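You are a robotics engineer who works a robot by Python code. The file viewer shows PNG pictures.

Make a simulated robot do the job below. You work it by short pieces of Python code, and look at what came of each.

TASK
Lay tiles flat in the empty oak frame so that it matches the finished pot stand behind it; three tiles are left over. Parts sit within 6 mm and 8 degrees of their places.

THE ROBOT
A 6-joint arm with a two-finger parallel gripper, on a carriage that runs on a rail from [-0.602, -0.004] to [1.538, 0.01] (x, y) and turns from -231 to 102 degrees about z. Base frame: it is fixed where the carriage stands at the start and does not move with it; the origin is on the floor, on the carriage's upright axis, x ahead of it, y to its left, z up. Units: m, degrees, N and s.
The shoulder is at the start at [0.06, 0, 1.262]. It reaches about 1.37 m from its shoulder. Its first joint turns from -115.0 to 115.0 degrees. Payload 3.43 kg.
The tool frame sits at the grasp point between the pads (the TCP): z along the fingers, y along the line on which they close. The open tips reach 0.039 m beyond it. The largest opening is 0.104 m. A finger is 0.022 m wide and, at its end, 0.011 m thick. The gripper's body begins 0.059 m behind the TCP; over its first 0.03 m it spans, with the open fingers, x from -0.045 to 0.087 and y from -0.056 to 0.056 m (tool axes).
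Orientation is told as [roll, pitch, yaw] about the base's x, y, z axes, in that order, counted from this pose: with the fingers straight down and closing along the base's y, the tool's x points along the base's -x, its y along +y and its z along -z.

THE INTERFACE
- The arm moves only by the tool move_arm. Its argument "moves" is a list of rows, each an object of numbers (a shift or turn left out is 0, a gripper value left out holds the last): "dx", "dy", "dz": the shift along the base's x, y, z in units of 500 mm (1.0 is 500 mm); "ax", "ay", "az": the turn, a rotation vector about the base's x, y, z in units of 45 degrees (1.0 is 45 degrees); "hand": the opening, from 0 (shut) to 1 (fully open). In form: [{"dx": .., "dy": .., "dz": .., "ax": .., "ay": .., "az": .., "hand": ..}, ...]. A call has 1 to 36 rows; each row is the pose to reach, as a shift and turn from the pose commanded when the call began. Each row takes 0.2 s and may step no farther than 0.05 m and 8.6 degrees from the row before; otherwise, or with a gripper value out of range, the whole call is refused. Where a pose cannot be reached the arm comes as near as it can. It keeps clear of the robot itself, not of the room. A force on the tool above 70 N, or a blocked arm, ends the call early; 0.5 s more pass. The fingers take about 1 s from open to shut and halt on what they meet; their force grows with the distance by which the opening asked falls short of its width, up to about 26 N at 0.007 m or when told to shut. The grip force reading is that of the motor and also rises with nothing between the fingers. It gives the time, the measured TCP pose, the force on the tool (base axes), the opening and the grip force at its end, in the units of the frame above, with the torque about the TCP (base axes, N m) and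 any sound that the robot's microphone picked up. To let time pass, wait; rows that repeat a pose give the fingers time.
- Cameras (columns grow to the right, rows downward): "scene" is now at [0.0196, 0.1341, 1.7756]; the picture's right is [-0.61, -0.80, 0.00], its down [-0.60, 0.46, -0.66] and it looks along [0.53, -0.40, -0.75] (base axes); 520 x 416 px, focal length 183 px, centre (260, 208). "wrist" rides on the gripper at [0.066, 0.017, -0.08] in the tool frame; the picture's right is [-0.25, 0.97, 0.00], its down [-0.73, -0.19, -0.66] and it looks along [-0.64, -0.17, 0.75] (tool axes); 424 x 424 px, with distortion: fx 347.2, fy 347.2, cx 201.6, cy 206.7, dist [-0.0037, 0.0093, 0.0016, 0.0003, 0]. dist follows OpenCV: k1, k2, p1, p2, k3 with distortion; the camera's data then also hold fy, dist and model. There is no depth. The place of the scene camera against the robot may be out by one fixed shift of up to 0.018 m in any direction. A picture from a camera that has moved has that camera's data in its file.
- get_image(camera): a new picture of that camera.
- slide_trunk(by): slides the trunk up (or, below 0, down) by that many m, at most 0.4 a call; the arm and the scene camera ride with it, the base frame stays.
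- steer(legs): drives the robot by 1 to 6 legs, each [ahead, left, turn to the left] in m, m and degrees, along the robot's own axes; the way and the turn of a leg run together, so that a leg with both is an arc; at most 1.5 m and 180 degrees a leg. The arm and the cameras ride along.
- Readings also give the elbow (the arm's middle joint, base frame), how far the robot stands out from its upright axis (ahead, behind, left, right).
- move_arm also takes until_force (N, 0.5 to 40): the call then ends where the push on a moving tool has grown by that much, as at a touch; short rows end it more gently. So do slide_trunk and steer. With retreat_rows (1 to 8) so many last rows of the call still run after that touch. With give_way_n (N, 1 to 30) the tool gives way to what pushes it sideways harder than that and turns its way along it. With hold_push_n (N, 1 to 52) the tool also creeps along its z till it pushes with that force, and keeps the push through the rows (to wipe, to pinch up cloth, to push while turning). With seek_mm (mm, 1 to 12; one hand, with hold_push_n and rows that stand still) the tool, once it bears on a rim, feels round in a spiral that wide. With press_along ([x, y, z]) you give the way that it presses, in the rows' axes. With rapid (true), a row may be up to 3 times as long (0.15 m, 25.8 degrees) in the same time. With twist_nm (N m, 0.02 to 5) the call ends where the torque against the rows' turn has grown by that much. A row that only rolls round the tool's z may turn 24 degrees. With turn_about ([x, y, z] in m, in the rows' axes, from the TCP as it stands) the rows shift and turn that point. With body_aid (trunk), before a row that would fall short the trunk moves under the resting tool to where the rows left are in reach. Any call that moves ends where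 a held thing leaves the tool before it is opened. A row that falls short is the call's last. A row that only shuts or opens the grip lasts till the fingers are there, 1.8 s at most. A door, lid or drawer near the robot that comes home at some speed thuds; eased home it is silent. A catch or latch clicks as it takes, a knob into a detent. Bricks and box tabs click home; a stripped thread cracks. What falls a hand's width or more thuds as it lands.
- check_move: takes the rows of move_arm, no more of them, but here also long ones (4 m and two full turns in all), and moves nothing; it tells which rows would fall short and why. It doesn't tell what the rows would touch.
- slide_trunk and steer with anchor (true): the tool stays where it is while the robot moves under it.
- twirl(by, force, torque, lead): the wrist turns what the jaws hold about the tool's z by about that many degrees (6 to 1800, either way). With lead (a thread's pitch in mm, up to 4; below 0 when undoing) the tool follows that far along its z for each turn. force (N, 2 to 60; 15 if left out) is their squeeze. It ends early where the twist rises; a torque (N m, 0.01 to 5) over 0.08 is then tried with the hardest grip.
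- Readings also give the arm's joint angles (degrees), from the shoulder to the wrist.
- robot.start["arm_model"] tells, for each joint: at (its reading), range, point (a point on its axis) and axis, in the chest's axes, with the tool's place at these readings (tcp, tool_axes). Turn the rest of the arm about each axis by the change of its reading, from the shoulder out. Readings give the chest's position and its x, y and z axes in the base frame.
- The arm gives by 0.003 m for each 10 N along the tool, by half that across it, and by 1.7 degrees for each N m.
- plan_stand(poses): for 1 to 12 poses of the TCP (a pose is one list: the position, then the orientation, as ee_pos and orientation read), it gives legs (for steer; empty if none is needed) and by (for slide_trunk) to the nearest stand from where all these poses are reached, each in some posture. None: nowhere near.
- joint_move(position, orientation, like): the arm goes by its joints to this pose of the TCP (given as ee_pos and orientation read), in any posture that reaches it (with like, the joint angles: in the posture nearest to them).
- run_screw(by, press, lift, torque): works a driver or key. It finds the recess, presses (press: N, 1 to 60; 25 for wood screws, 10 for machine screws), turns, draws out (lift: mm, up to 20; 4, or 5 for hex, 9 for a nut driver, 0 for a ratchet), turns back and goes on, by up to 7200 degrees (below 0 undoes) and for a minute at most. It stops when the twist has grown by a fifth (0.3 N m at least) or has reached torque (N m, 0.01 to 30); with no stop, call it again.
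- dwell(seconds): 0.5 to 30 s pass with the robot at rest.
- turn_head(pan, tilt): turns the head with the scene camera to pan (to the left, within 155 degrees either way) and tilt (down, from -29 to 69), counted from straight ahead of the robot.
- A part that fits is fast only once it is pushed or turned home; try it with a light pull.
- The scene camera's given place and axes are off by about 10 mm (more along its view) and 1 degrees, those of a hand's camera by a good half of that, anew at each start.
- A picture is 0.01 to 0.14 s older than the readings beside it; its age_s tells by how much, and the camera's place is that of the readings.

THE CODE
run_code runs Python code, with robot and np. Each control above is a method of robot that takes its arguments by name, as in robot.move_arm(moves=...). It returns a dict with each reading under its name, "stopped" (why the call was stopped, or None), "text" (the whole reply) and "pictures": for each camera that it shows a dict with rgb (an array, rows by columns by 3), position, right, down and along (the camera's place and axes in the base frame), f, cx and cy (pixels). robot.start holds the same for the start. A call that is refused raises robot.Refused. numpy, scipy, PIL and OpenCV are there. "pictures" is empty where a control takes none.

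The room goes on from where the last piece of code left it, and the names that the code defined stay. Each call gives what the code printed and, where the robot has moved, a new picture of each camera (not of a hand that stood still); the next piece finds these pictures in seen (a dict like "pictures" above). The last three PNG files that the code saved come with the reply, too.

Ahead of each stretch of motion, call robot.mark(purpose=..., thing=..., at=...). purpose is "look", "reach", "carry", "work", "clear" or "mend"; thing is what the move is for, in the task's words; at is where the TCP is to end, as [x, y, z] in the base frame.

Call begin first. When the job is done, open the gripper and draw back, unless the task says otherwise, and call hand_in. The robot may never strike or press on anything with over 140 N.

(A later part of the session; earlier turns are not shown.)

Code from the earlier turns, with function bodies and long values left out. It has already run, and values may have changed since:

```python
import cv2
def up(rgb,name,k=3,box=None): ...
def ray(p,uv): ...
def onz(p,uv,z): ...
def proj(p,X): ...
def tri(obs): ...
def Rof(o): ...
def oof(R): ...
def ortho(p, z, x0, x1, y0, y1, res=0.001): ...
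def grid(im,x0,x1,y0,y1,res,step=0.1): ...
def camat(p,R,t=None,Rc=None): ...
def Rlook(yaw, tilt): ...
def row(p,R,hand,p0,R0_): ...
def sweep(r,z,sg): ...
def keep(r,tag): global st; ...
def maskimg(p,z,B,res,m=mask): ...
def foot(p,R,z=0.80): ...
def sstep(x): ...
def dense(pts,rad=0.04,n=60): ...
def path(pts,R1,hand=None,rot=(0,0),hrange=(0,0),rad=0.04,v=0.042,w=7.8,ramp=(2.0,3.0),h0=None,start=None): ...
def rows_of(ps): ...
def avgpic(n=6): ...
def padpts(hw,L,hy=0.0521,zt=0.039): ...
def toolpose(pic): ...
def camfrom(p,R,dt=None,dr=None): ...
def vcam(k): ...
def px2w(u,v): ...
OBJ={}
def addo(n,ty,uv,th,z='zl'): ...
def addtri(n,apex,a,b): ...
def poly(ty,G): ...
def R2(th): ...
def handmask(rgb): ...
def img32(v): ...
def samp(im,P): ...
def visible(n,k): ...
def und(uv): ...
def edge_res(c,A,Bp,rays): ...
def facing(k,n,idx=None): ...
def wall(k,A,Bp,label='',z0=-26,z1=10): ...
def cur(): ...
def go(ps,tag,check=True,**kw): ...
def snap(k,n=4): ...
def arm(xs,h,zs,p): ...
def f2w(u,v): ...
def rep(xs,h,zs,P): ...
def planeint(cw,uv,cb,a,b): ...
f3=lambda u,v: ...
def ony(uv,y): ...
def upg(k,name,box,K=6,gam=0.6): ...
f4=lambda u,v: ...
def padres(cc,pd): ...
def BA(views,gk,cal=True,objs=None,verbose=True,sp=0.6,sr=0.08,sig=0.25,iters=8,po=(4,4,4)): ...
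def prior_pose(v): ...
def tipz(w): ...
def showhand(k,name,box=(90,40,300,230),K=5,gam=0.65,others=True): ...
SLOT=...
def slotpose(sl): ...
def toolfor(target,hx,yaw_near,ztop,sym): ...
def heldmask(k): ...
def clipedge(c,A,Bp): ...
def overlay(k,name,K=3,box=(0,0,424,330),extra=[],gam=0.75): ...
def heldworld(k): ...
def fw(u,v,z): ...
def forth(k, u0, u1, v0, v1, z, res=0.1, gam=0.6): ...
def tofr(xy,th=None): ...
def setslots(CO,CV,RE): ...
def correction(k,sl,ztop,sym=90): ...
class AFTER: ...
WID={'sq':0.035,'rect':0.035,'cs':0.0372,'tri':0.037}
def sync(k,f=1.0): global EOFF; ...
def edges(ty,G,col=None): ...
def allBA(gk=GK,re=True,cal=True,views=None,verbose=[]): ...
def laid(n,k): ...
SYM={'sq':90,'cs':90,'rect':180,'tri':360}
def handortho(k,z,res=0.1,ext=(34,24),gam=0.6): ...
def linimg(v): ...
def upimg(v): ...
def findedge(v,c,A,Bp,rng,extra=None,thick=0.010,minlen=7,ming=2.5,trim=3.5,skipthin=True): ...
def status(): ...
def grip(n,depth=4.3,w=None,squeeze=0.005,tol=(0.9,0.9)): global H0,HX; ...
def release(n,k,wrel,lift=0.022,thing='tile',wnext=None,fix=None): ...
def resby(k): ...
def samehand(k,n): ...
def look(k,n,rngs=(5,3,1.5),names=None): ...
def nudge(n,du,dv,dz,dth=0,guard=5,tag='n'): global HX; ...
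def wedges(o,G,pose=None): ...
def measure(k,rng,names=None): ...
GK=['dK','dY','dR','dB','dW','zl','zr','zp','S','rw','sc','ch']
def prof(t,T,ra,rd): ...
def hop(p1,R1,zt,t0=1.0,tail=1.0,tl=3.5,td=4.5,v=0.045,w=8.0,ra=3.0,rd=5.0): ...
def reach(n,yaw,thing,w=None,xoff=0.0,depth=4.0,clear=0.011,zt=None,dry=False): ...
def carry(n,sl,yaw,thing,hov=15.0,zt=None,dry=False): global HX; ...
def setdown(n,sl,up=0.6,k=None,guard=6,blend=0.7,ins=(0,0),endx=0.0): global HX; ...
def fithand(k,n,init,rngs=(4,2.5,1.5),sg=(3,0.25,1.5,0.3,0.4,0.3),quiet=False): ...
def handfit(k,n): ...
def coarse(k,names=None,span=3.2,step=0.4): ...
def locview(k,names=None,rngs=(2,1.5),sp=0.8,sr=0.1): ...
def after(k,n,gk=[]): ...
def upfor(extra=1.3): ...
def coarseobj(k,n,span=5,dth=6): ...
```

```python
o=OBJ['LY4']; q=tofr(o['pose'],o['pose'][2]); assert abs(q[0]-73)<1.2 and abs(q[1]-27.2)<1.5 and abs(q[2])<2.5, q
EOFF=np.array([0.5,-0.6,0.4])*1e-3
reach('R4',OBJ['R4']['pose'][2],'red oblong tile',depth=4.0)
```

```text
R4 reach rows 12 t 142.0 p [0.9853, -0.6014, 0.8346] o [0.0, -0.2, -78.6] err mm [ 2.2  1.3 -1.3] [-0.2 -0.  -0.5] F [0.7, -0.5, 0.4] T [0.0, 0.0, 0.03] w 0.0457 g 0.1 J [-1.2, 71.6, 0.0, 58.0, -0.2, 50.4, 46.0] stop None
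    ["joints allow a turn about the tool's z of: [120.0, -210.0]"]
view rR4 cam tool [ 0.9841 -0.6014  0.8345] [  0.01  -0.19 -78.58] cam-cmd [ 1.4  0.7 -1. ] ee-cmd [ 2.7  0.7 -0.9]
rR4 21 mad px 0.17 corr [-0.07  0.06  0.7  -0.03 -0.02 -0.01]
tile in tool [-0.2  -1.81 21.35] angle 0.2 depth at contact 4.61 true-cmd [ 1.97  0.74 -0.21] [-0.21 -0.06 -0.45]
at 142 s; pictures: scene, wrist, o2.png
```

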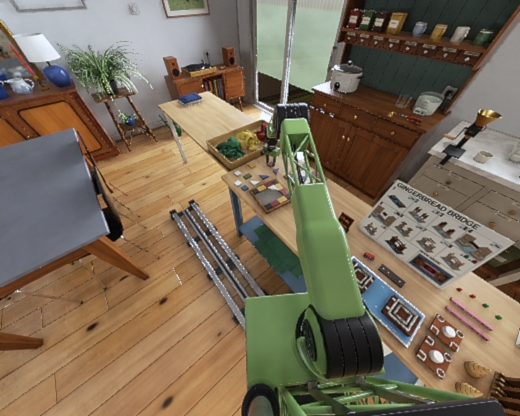

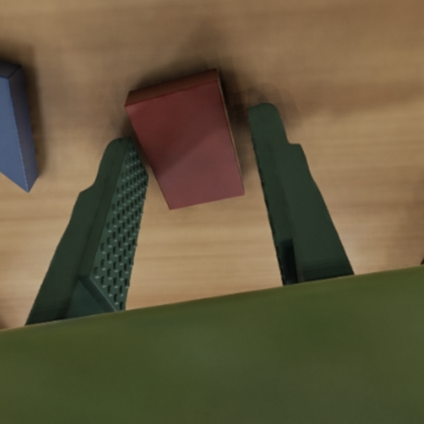

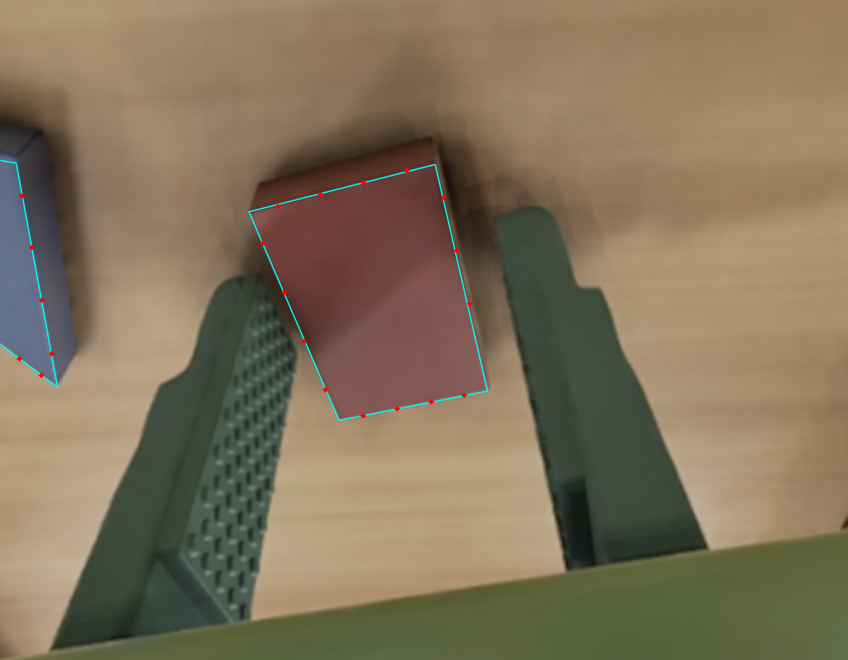

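```python
SLOT['botR']=(27.0,73.0,0); SLOT['botY']=(-27.8,73.0,0)
grip('R4',depth=4.2)
carry('R4','botR',-7,'red oblong tile to the near row of the frame',hov=15)
```

```text
R4 grip rows 2 t 143.3 p [0.9853, -0.6014, 0.8346] o [0.0, -0.2, -78.6] err mm [ 2.2  1.3 -1.3] [-0.2 -0.  -0.5] F [0.4, -0.6, -0.4] T [-0.01, 0.02, -0.02] w 0.0349 g 14.9 J [-1.1, 71.5, 0.0, 58.0, -0.2, 50.3, 45.9] stop None
    ['mean force: [-0.07, 0.0, 0.21]', "joints allow a turn about the tool's z of: [120.0, -210.0]"]
view gR4 cam tool [ 0.9841 -0.6014  0.8345] [  0.04  -0.18 -78.58] cam-cmd [ 1.5  0.7 -1. ] ee-cmd [ 2.7  0.7 -0.9]
expected [-0.2   0.15  0.   21.15  0.    0.  ]
in hand [-0.11 -0.02  0.29 21.25  0.16  0.09] +- [0.2  0.1  0.18 0.26 0.21 0.19] res by edge {1: -0.63, 2: 0.09, 3: -0.11}
depth 4.73
R4 carry rows 15 t 146.7 p [0.7837, -0.3354, 0.8601] o [0.0, 0.0, -6.7] err mm [-0.1  1.8 -0.1] [ 0.   0.  -0.3] F [0.7, -0.5, -0.8] T [0.04, -0.01, -0.02] w 0.0349 g 15.5 J [-9.9, 53.5, 0.0, 110.9, 0.1, 15.6, -17.2] stop None
    ["joints allow a turn about the tool's z of: [190.0, -150.0]"]
view hR4 cam tool [ 0.7826 -0.3358  0.8597] [ 0.01  0.18 -6.82] cam-cmd [-0.7  0.8 -0.1] ee-cmd [0.4 1.2 0.3]
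   slip? [-0.23  0.02 -0.07 -0.01 -0.05  0.05] 13
hR4 51 mad px 0.14 corr [ 0.65 -0.89 -0.15 -0.13 -0.01  0.08]
true-cmd [ 0.49  0.13 -0.03] [-0.11  0.11 -0.25] | held in frame [26.87 73.68 -0.25] top 838.50 tilt [0.3 0.2] sd [0.13 0.05 0.14 0.05 0.05 0.03]
held in frame [26.87 73.68 -0.25] top 838.50 slot (27.0, 73.0, 0) -> shift [  0.05  -0.69 -14.57] turn 0.25
at 147 s; pictures: scene, wrist, o3.png, o1.png
```

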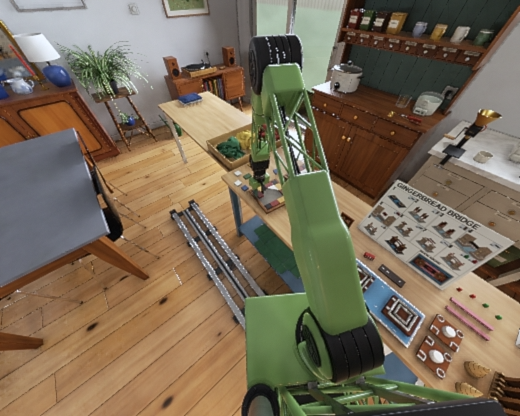

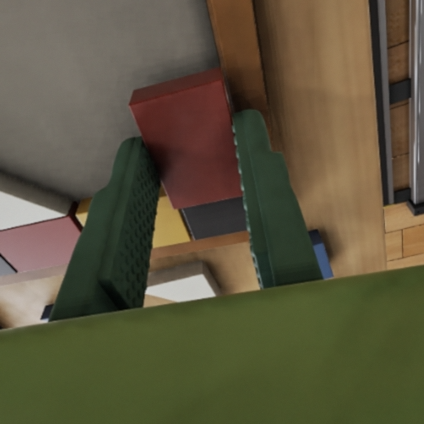

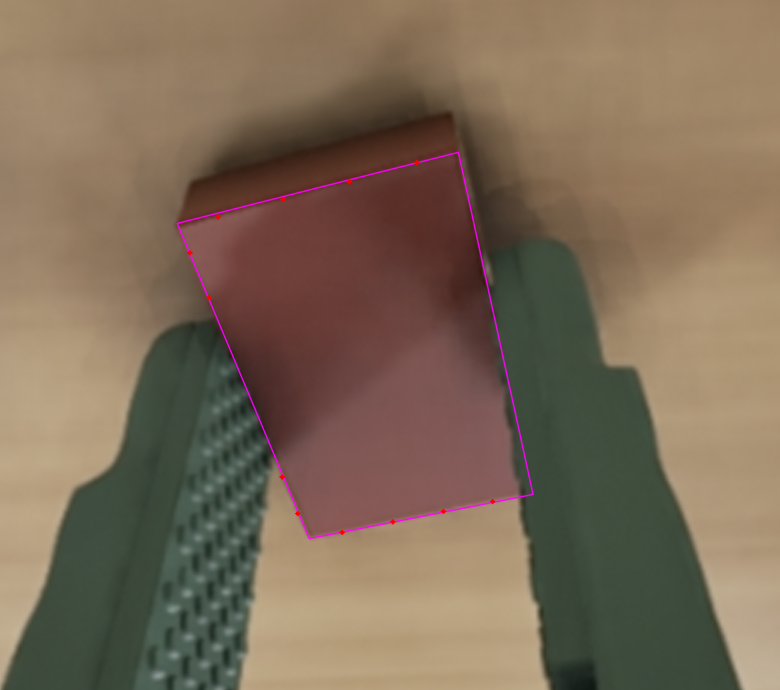

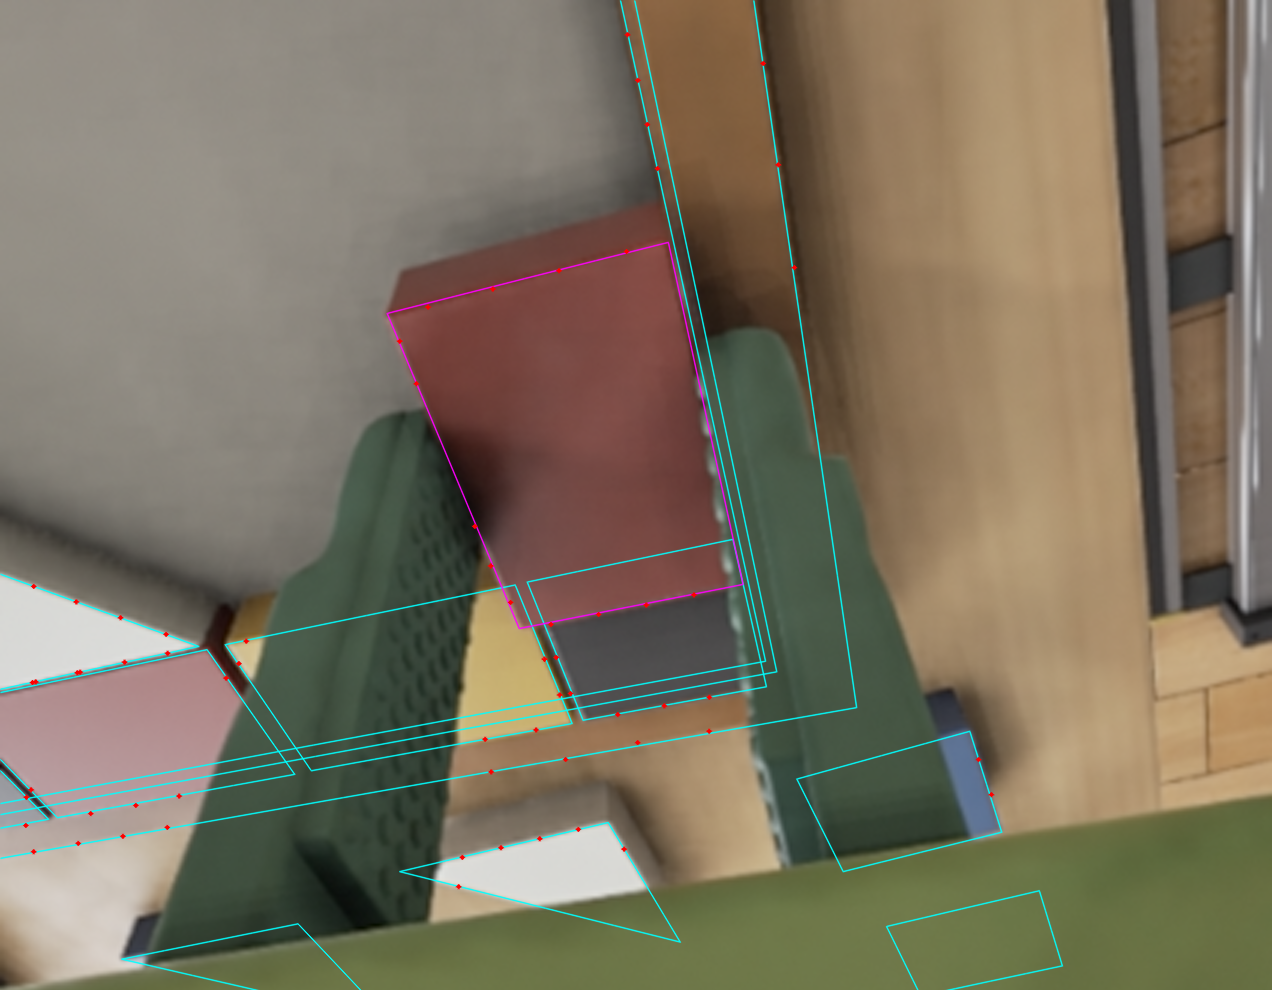

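```python
r=setdown('R4','botR',up=0.7,ins=(0,-0.9),blend=0.6,guard=6)
```

```text
held in frame [26.87 73.68 -0.25] top 838.50 slot (27.0, 73.0, 0) -> shift [  0.05  -0.69 -13.87] turn 0.25
R4 set rows 8 t 148.4 p [0.7852, -0.3377, 0.8458] o [0.0, -0.1, -6.7] err mm [ 1.1 -0.1 -0.3] [-0.  -0.1 -0.5] F [-0.4, -0.9, -0.1] T [-0.01, 0.04, 0.03] w 0.0349 g 15.2 J [-9.8, 54.6, 0.0, 110.5, 0.1, 14.9, -17.3] stop None
    ["joints allow a turn about the tool's z of: [190.0, -150.0]"]
view sR4 cam tool [ 0.7837 -0.3382  0.8465] [ 0.08  0.1  -6.78] cam-cmd [ 0.1 -1.3  0.8] ee-cmd [ 1.6 -0.7  0.1]
   slip? [-0.09 -0.05  0.35 -0.   -0.01  0.09] 13
sR4 45 mad px 0.17 corr [ 0.56 -0.05 -0.1  -0.11 -0.01  0.11]
true-cmd [ 1.43 -1.05  0.32] [-0.06  0.01 -0.45] | held in frame [28.3 72.3 -0.2] top 824.78 tilt [0.2 0.1] sd [0.15 0.05 0.14 0.05 0.06 0.03]
at 148 s; pictures: scene, wrist, o2.png
```

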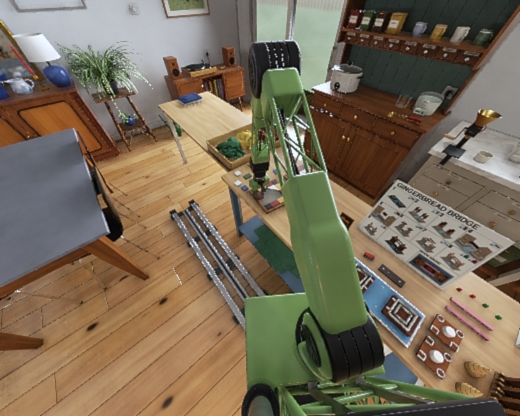

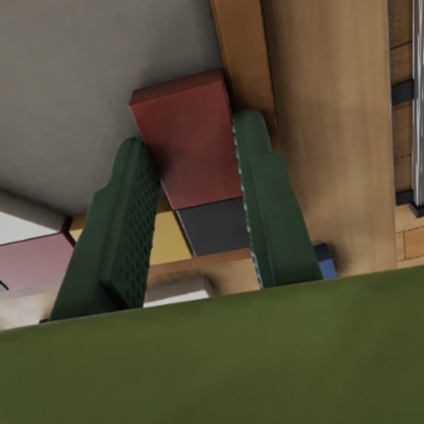

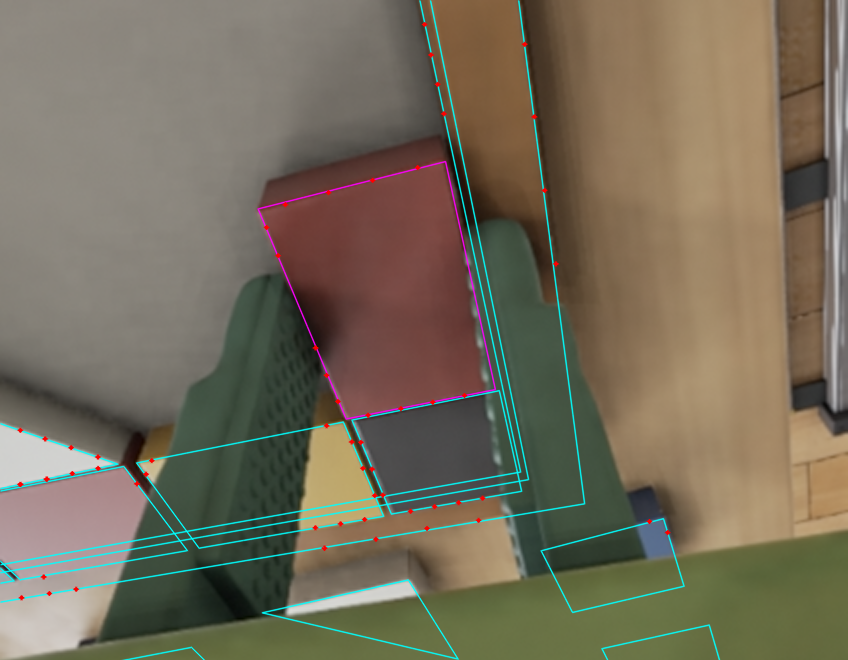

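```python
release('R4','sR4',0.040,lift=0.020,thing='red oblong tile',wnext=0.046,fix=(-0.4,0.6,-0.4))
EOFF[:]=np.array([0.6,-0.1,0.0])*1e-3
print(OBJ['Y3'])
for n in OBJ:
    if OBJ[n]['z']=='zl': print(n,OBJ[n]['ty'],OBJ[n]['pose'].round(1),OBJ[n].get('sd'))
```

```text
R4 release rows 7 t 150.4 p [0.7828, -0.3372, 0.8666] o [0.0, -0.1, -6.7] err mm [-1.  -0.3  0.9] [-0.  -0.1 -0.5] F [-0.1, 0.2, -0.8] T [-0.03, 0.04, 0.02] w 0.0457 g 0.0 J [-9.9, 53.0, 0.0, 111.0, 0.0, 16.0, -17.2] stop None
    ["joints allow a turn about the tool's z of: [190.0, -150.0]"]
view aR4 cam tool [ 0.7833 -0.3374  0.866 ] [ 0.03  0.14 -6.79] cam-cmd [ 0.1 -1.1  0.7] ee-cmd [-0.5 -0.9  1.3]
aR4 76 mad px 0.14 corr [ 0.23  0.58  0.34 -0.11 -0.    0.14]
laid R4 [27.08 72.87  0.34] +- [0.09 0.08 0.27] true-cmd [ 0.05 -0.39  1.35]
LK3 [-73.37 -72.92   0.01] | LR2 [-28.38 -72.77  -0.08] | LR1 [-72.88  27.     0.22] | LK1 [ 73.26 -73.39   0.09] | LK2 [-73.67  73.12   0.2 ] | LR3 [ 73.16 -28.18   0.02] | LY2 [ 26.48 -73.26  -0.07] | LY1 [-72.79 -27.44  -0.3 ] | LWT1 [ 38.19 -37.43 -44.48] | LK4 [72.71 73.1   0.13] | LY4 [72.95 27.73 -0.03] | LR4 [27.08 72.87  0.34] | 
{'ty': 'rect', 'pose': array([1061.51386741, -483.38303709,   -2.50962042]), 'z': 'zl', 'views': None, 'col': 'Y', 'sd': array([0.17545942, 0.18365111, 0.13051617])}
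K1 sq [ 429.5 -304.8  -17.7] [0.16801954 0.14655444 0.29476585]
K2 sq [ 591.2 -299.3   -9.5] [0.12072331 0.10600322 0.24130693]
K3 sq [ 520.5 -469.1   -1. ] [0.1150346  0.10665412 0.21384333]
K4 sq [ 995.1 -473.1   -6.9] [0.15907704 0.16354241 0.24745859]
Y1 rect [ 501.4 -315.8   -6.7] [0.11548626 0.11370897 0.0903837 ]
Y2 rect [ 503.  -383.8    0.4] [0.11186394 0.10252618 0.11980108]
Y3 rect [1061.5 -483.4   -2.5] [0.17545942 0.18365111 0.13051617]
Y4 rect [1053.9 -564.8  -71.3] [0.18265663 0.20424155 0.14454319]
R1 rect [ 432.  -496.8  -84.9] [0.1492625  0.12328445 0.12735767]
R2 rect [ 427.4 -575.6   -0. ] [0.19323943 0.15364573 0.2080381 ]
R3 rect [ 575.1 -588.2  -72.6] [0.15986403 0.16169569 0.27098588]
R4 rect [ 982.9 -602.   -78.8] [0.14390002 0.19001322 0.225451  ]
B1 cs [ 506.5 -543.5    1.5] [0.13023172 0.11520766 0.12547935]
B2 cs [ 904.4 -311.7    2.7] [0.12910484 0.13021209 0.17224118]
W1 cs [1048.7 -359.5    0. ] None
W2 cs [ 967.  -304.7    3. ] None
YS sq [ 581.5 -477.6   -9.2] [0.1026371  0.09125557 0.11164257]
GR rect [ 984.7 -394.3   90.9] [1.49982962 0.14476788 0.89429492]
WT1 tri [ 582.4 -388.2  -53.5] [0.09906885 0.08616306 0.07768901]
WT2 tri [ 903.3 -390.1  134.3] [0.1177754  0.1231901  0.08327751]
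BT1 tri [ 911.6 -475.2  132. ] [0.1256095  0.12688716 0.09986509]
BT2 tri [ 903.  -580.8   31.1] [0.15709413 0.17298335 0.1254359 ]
RT tri [ 433.2 -395.7  -49.6] [0.13840107 0.13526606 0.10069209]
at 150 s; pictures: scene, wrist, o1.png
```

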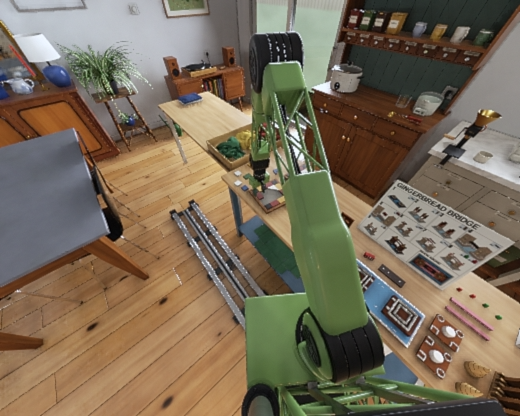

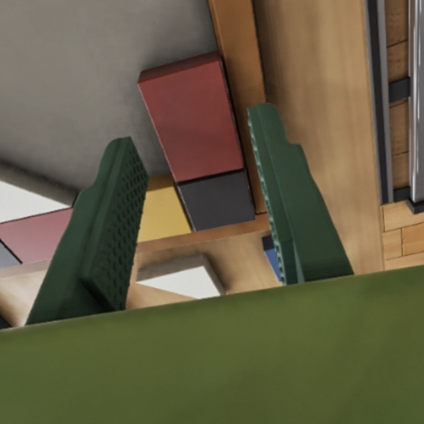

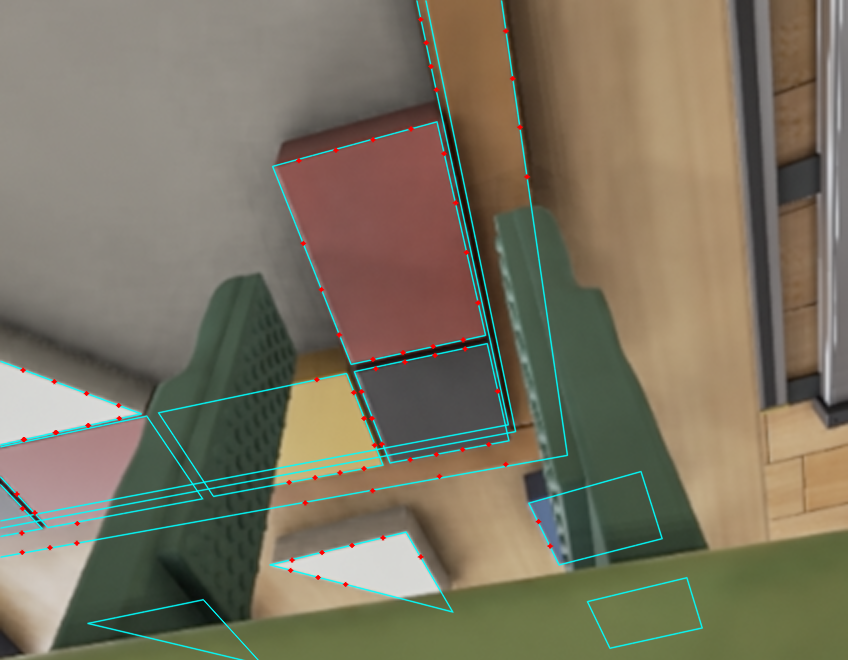

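```python
EOFF[:]=np.array([0.6,-0.2,0.1])*1e-3
k=reach('Y3',-2.5,'yellow oblong tile',depth=4.1)
```

```text
Y3 reach rows 13 t 153.3 p [1.0617, -0.4813, 0.8342] o [0.1, 0.2, -2.9] err mm [ 0.2  2.1 -1.6] [ 0.1  0.2 -0.4] F [0.1, 0.1, -0.1] T [0.0, 0.0, 0.02] w 0.0457 g 0.0 J [-8.8, 72.6, 0.0, 55.1, 0.0, 52.5, -22.1] stop None
    ["joints allow a turn about the tool's z of: [190.0, -150.0]"]
view rY3 cam tool [ 1.0619 -0.4824  0.8344] [ 0.09  0.23 -3.03] cam-cmd [ 1.   0.8 -1.3] ee-cmd [ 0.8  1.9 -1.5]
rY3 16 mad px 0.18 corr [ 0.   -0.    0.57  0.   -0.01  0.  ]
tile in tool [ 0.59 -0.91 20.97] angle -0.3 depth at contact 4.99 true-cmd [ 0.88  1.32 -0.79] [ 0.1   0.21 -0.49]
at 153 s; pictures: scene, wrist, o2.png
```

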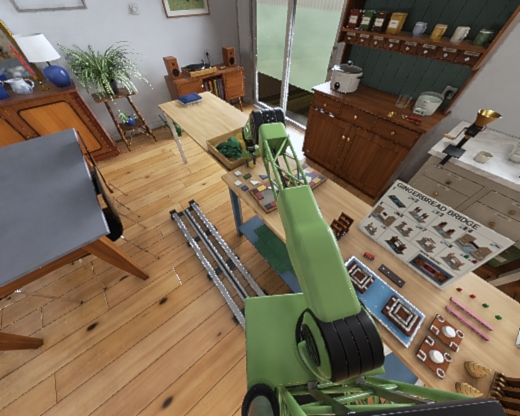

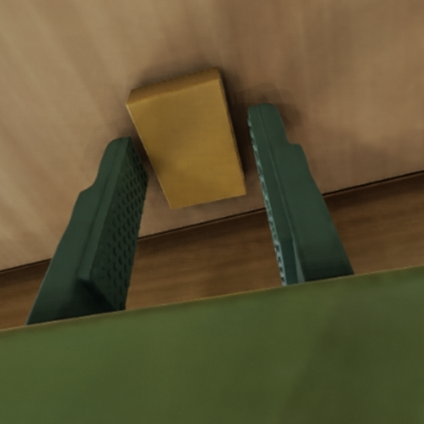

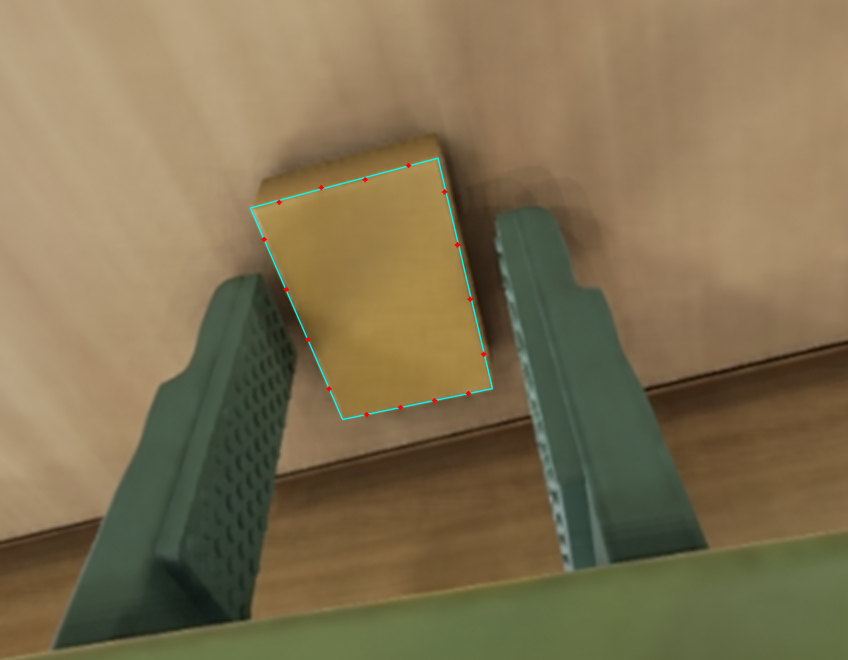

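```python
SLOT['botY']=(-27.8,73.0,0)
grip('Y3',depth=4.2)
carry('Y3','botY',-7,'yellow oblong tile to the near row of the frame',hov=15)
```

```text
Y3 grip rows 2 t 154.5 p [1.0617, -0.4813, 0.8343] o [0.1, 0.2, -2.9] err mm [ 0.2  2.1 -1.5] [ 0.1  0.2 -0.4] F [-0.2, -0.6, -0.5] T [-0.02, 0.0, -0.02] w 0.0348 g 14.7 J [-8.8, 72.6, 0.0, 55.1, 0.0, 52.5, -22.1] stop None
    ['mean force: [0.37, 0.03, -0.08]', "joints allow a turn about the tool's z of: [190.0, -150.0]"]
view gY3 cam tool [ 1.0619 -0.4825  0.8344] [ 0.11  0.24 -3.03] cam-cmd [ 1.   0.7 -1.3] ee-cmd [ 0.8  1.9 -1.4]
expected [ 0.59  0.15 -0.   20.77  0.    0.  ]
in hand [ 0.77 -0.04 -0.05 20.48 -0.    0.09] +- [0.2  0.09 0.17 0.25 0.21 0.19] res by edge {1: -0.14, 2: 0.09, 3: -0.01}
depth 5.48
Y3 carry rows 15 t 157.9 p [0.7321, -0.3309, 0.86] o [0.1, 0.1, -7.3] err mm [ 1.9 -0.   0.6] [ 0.1  0.1 -0.5] F [-0.2, 0.1, -0.7] T [0.0, 0.04, 0.0] w 0.0348 g 14.9 J [-8.6, 52.1, 0.0, 117.6, 0.5, 10.4, -18.3] stop None
    ["joints allow a turn about the tool's z of: [190.0, -150.0]"]
view hY3 cam tool [ 0.7314 -0.3305  0.8599] [ 0.06  0.11 -7.35] cam-cmd [1.8 0.2 0.5] ee-cmd [ 2.5 -0.2  0.7]
   slip? [ 0.15  0.04 -0.02 -0.03 -0.08  0.02] 12
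hY3 55 mad px 0.16 corr [ 0.6   0.15  0.09 -0.15 -0.01  0.02]
true-cmd [2.72 0.11 0.71] [-0.06  0.09 -0.53] | held in frame [-25.76  73.54  -0.53] top 839.54 tilt [0.1 0.2] sd [0.07 0.05 0.11 0.04 0.05 0.03]
held in frame [-25.76  73.54  -0.53] top 839.54 slot (-27.8, 73.0, 0) -> shift [ -2.09  -0.3  -15.61] turn 0.53
at 158 s; pictures: scene, wrist, o3.png, o1.png
```

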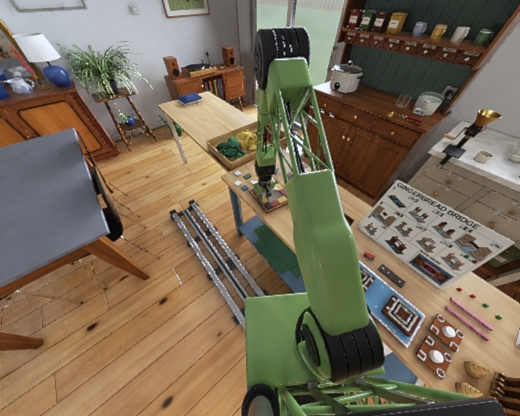

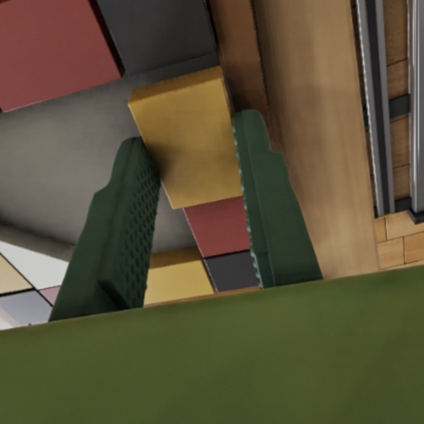

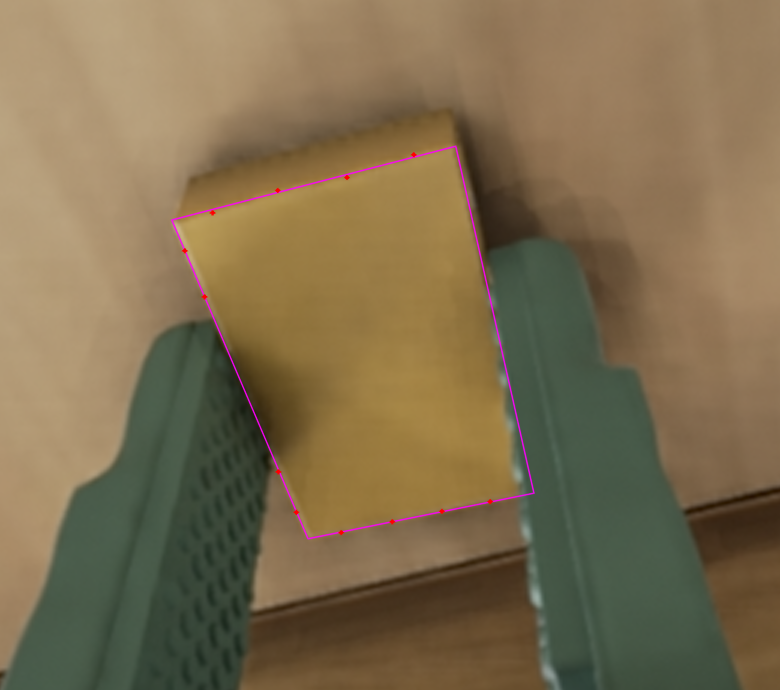

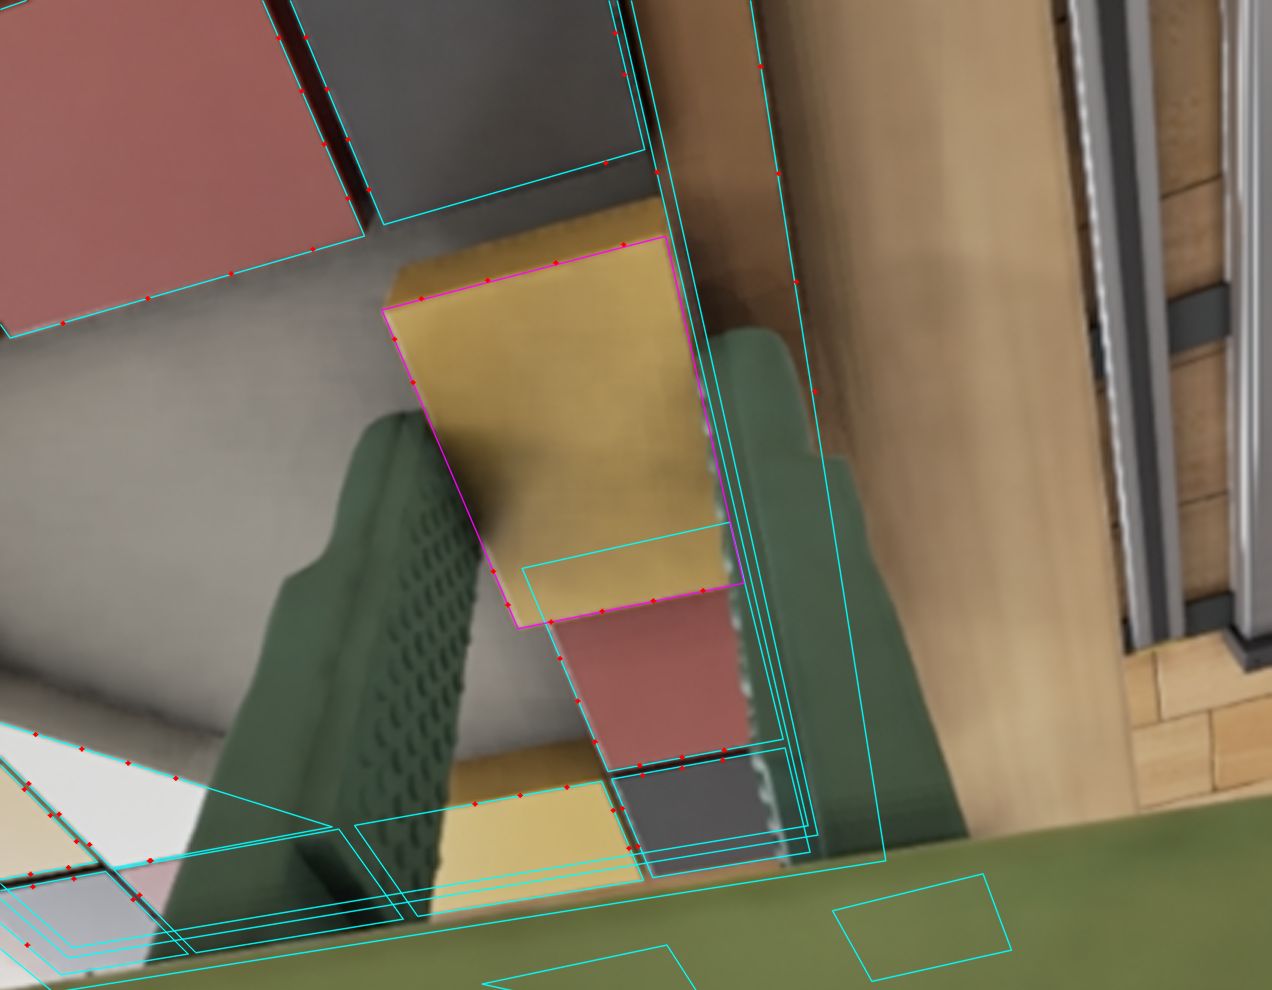

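```python
r=setdown('Y3','botY',up=1.4,ins=(0,-0.9),blend=0.5,guard=6)
```

```text
held in frame [-25.76  73.54  -0.53] top 839.54 slot (-27.8, 73.0, 0) -> shift [ -2.09  -0.3  -14.21] turn 0.53
Y3 set rows 8 t 160.0 p [0.7299, -0.3317, 0.8446] o [0.1, 0.1, -6.8] err mm [ 0.4 -0.8 -0.8] [ 0.1  0.1 -0.6] F [-0.5, -0.7, 0.3] T [0.02, 0.0, 0.01] w 0.0348 g 15.1 J [-8.5, 53.3, 0.0, 117.6, 0.5, 9.2, -19.0] stop None
    ["joints allow a turn about the tool's z of: [190.0, -150.0]"]
view sY3 cam tool [ 0.7304 -0.3317  0.8458] [ 0.1   0.07 -6.93] cam-cmd [ 1.5 -1.   0.5] ee-cmd [ 1.  -1.  -0.7]
   slip? [0.06 0.03 0.02 0.07 0.06 0.03] 12
sY3 45 mad px 0.14 corr [ 0.23 -0.01  0.02 -0.12  0.02  0.08]
true-cmd [ 1.51 -1.   -0.08] [-0.01  0.09 -0.56] | held in frame [-27.6   72.17  -0.03] top 824.74 tilt [0.1 0.1] sd [0.06 0.04 0.09 0.04 0.05 0.03]
at 160 s; pictures: scene, wrist, o2.png
```

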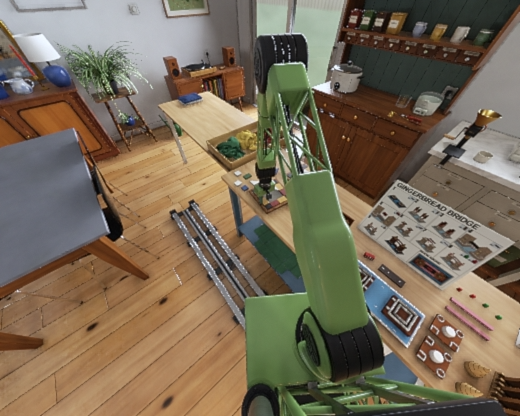

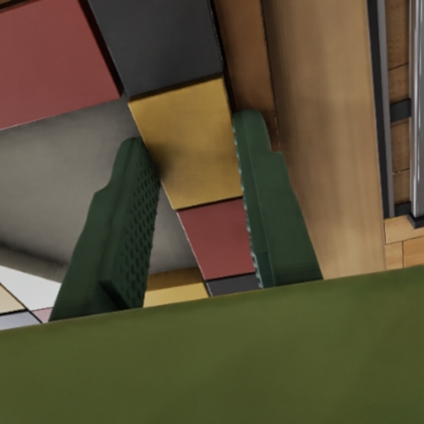

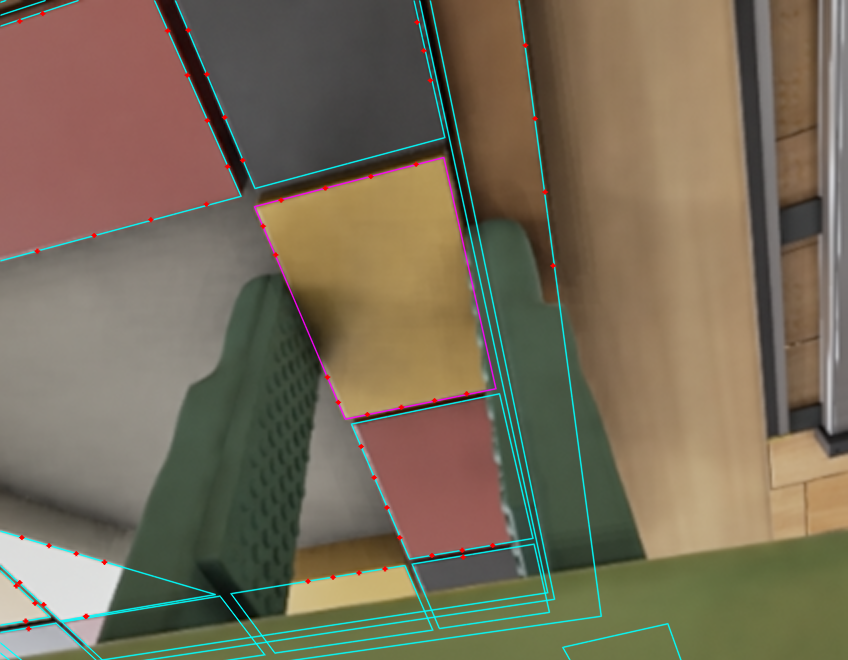

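```python
release('Y3','sY3',0.0395,lift=0.020,thing='yellow oblong tile',wnext=0.048,fix=(0,0.8,0.3))
print(WID,SYM)
```

```text
Y3 release rows 7 t 161.9 p [0.73, -0.3303, 0.8663] o [0.1, 0.0, -6.8] err mm [ 0.4 -0.2  0.6] [ 0.1 -0.  -0.6] F [-0.1, -0.2, -0.4] T [0.02, 0.0, 0.03] w 0.0481 g 0.0 J [-8.5, 51.6, 0.0, 118.0, 0.5, 10.5, -19.0] stop None
    ["joints allow a turn about the tool's z of: [190.0, -150.0]"]
view aY3 cam tool [ 0.7286 -0.3313  0.8662] [ 0.07  0.01 -6.83] cam-cmd [-0.3 -1.4  0.6] ee-cmd [ 1.  -0.4  0.7]
aY3 82 mad px 0.18 corr [-0.87  0.12 -0.63 -0.06 -0.02  0.1 ]
laid Y3 [-28.69  72.46   0.09] +- [0.07 0.06 0.2 ] true-cmd [-0.52 -0.78  0.  ]
LK3 [-73.37 -72.92   0.01] | LR2 [-28.38 -72.77  -0.08] | LR1 [-72.88  27.     0.22] | LK1 [ 73.26 -73.39   0.09] | LK2 [-73.67  73.12   0.2 ] | LR3 [ 73.16 -28.18   0.02] | LY2 [ 26.48 -73.26  -0.07] | LY1 [-72.79 -27.44  -0.3 ] | LWT1 [ 38.19 -37.43 -44.48] | LK4 [72.71 73.1   0.13] | LY4 [72.95 27.73 -0.03] | LR4 [27.08 72.87  0.34] | LY3 [-28.69  72.46   0.09] | 
{'sq': 0.0348, 'rect': 0.0348, 'cs': 0.037, 'tri': 0.0367} {'sq': 90, 'cs': 90, 'rect': 180, 'tri': 360}
at 162 s; pictures: scene, wrist, o1.png
```

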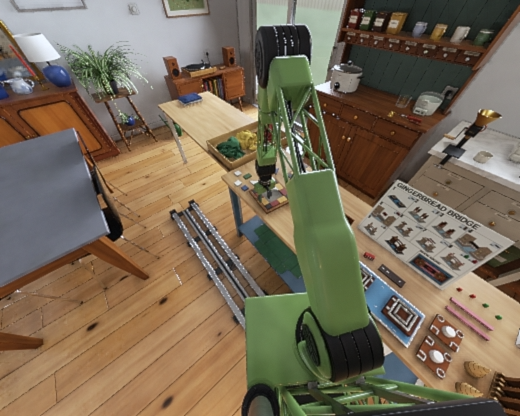

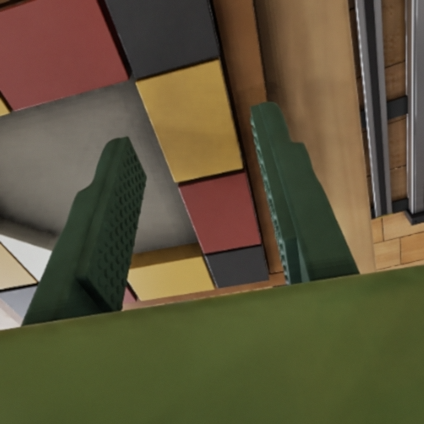

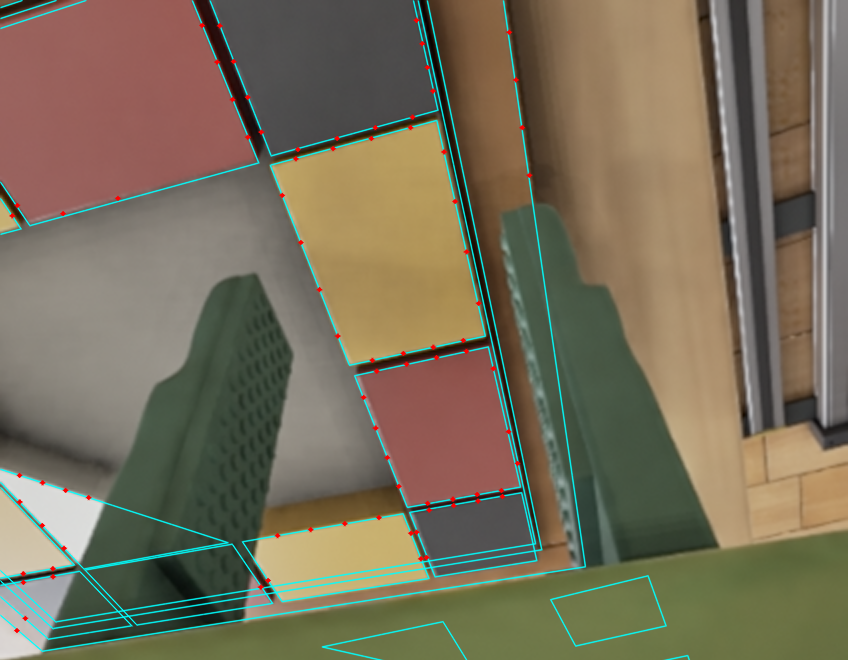

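```python
from PIL import Image
ims=[]
for k in ['A','B','C','rY4','rR4','rR3']:
    try:
        im=forth(k,-140,160,-420,110,823.9,res=0.7,gam=0.8); im=im.copy(); cv2.putText(im,k,(5,20),0,0.7,(255,0,0),2); ims.append(im)
    except Exception as e: print(k,e)
Image.fromarray(np.hstack(ims[:3])).save('p1.png'); Image.fromarray(np.hstack(ims[3:])).save('p2.png')
```

```text
at 162 s; pictures: p1.png, p2.png
```

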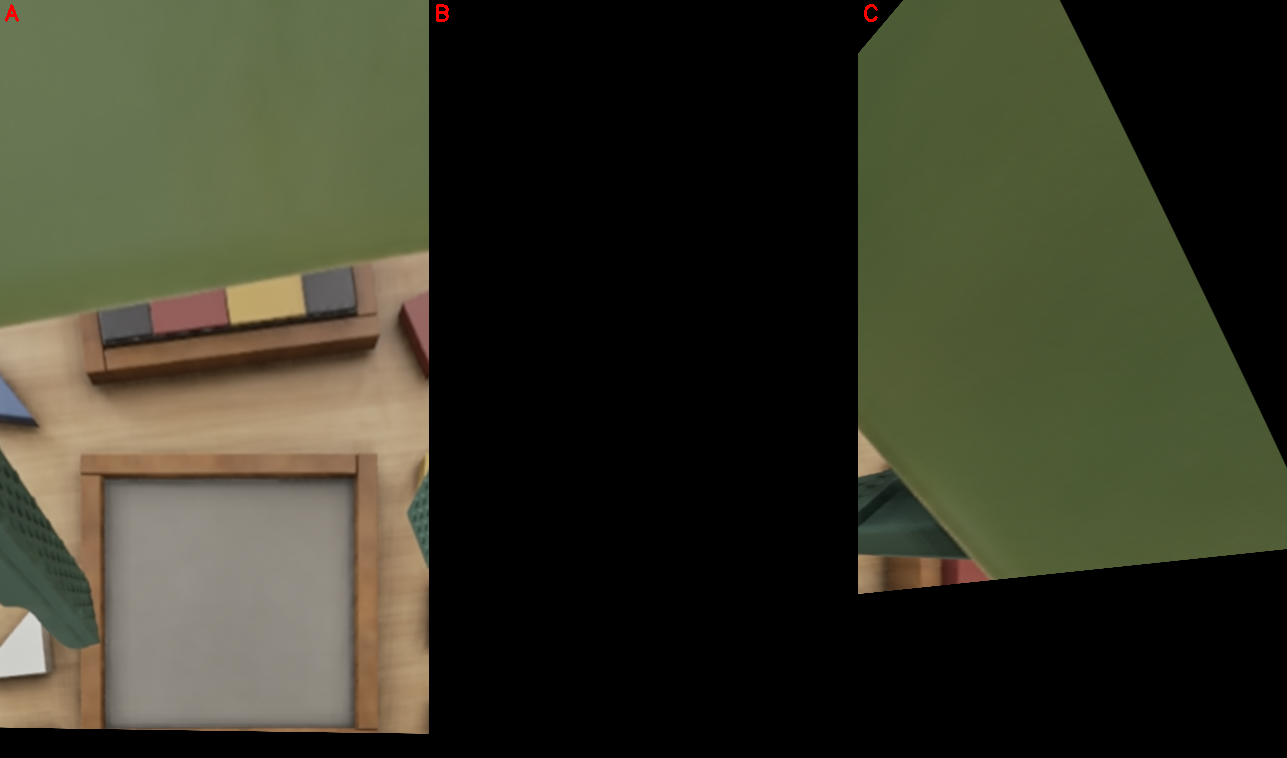

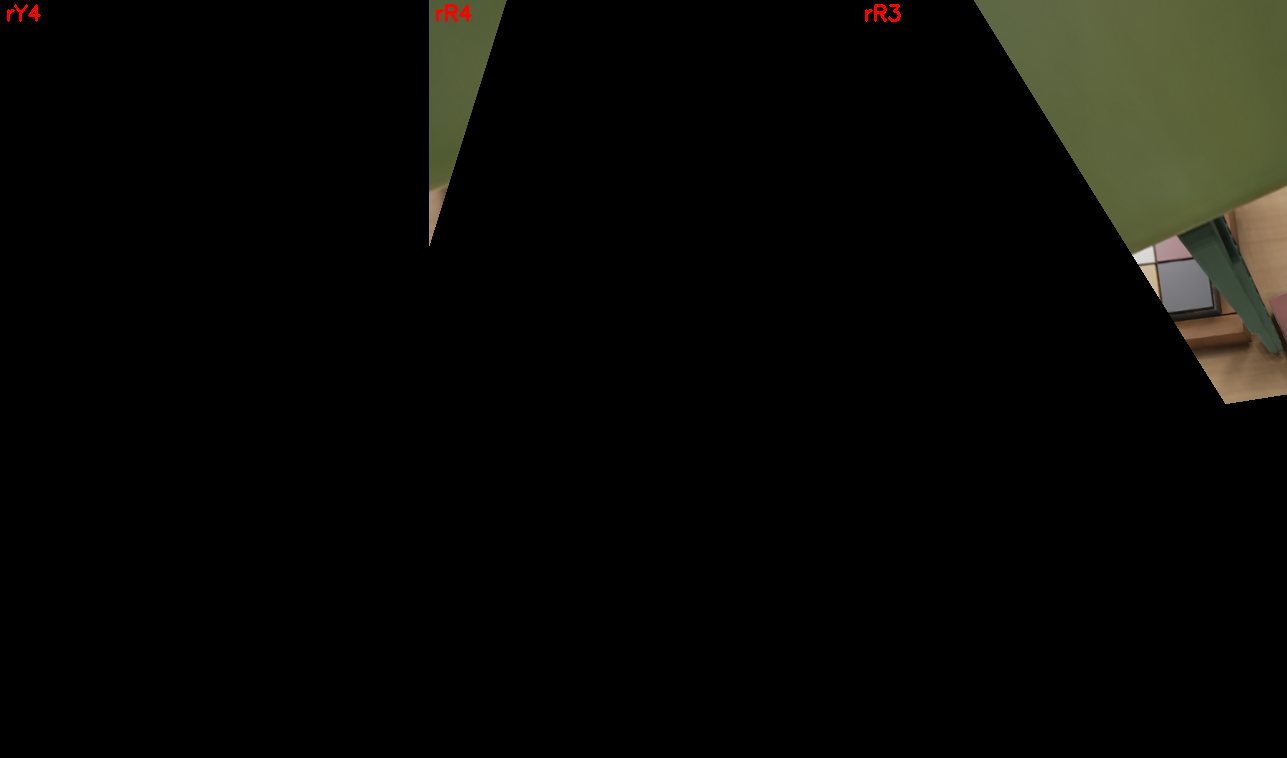

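```python
ims=[]
for k in ['W0','W1']:
    try:
        im=forth(k,-380,420,-420,130,823.9,res=0.8,gam=0.9); im=im.copy(); cv2.putText(im,k,(5,20),0,0.7,(255,0,0),2); Image.fromarray(im).save('p_%s.png'%k)
    except Exception as e: print(k,e)
```

```text
at 162 s; pictures: p_W0.png, p_W1.png
```

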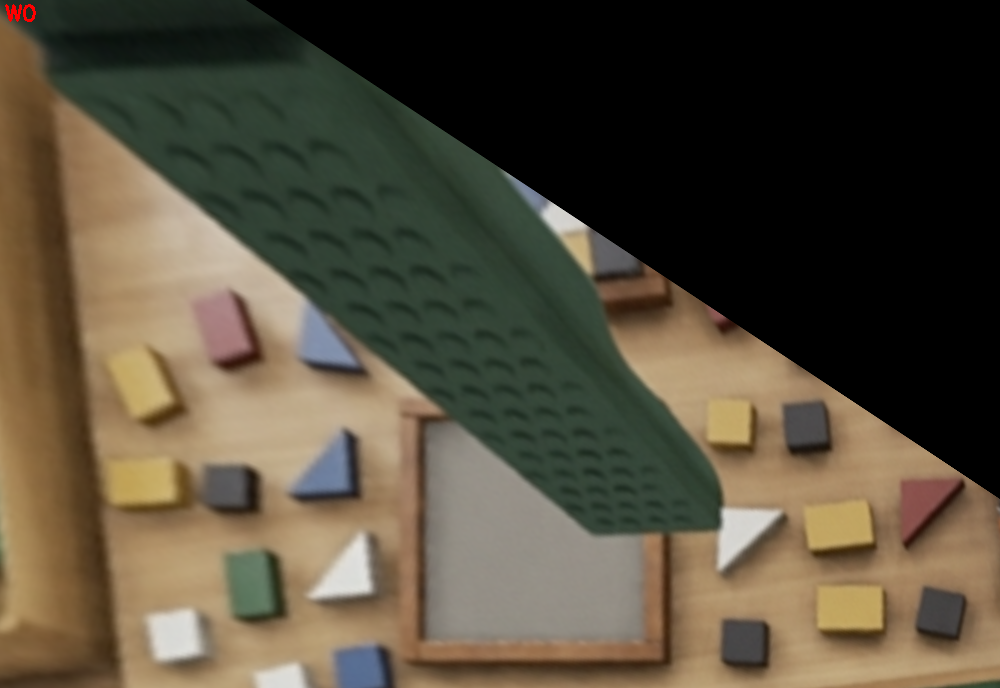

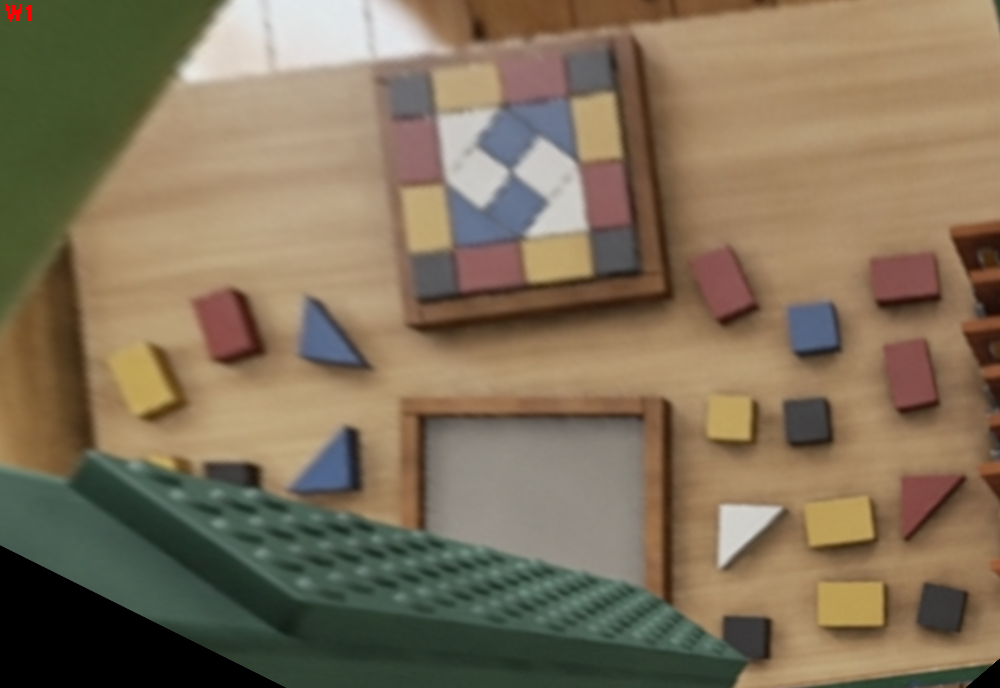

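```python
SLOT['T++']=(37.35,37.3,45); SLOT['T-+']=(-37.3,36.9,135); SLOT['T--']=(-37.2,-37.2,-135)
EOFF[:]=np.array([0.6,0.3,-0.3])*1e-3
k=reach('BT2',OBJ['BT2']['pose'][2]-90+0.3,'blue triangle tile',depth=3.5)
```

```text
BT2 reach rows 13 t 164.8 p [0.909, -0.5789, 0.8363] o [0.2, 0.3, -58.9] err mm [ 0.7 -1.2 -0.4] [ 0.4 -0.  -0.3] F [0.6, 0.3, -0.4] T [-0.01, 0.01, 0.0] w 0.0481 g 0.0 J [0.2, 65.6, 0.0, 74.4, 0.4, 40.0, 24.6] stop None
    ["joints allow a turn about the tool's z of: [140.0, -190.0]"]
view rBT2 cam tool [ 0.9093 -0.5789  0.8375] [  0.22   0.17 -58.94] cam-cmd [ 1.7 -1.   0.5] ee-cmd [ 1.3 -0.9 -0.7]
rBT2 12 mad px 0.27 corr [ 0.   -0.   -0.41 -0.   -0.    0.  ]
tile in tool [ 2.06 -5.72 22.59] angle 0.2 depth at contact 3.73 true-cmd [ 1.5  -0.95 -0.51] [ 0.29 -0.07 -0.31]
at 165 s; pictures: scene, wrist, o2.png
```

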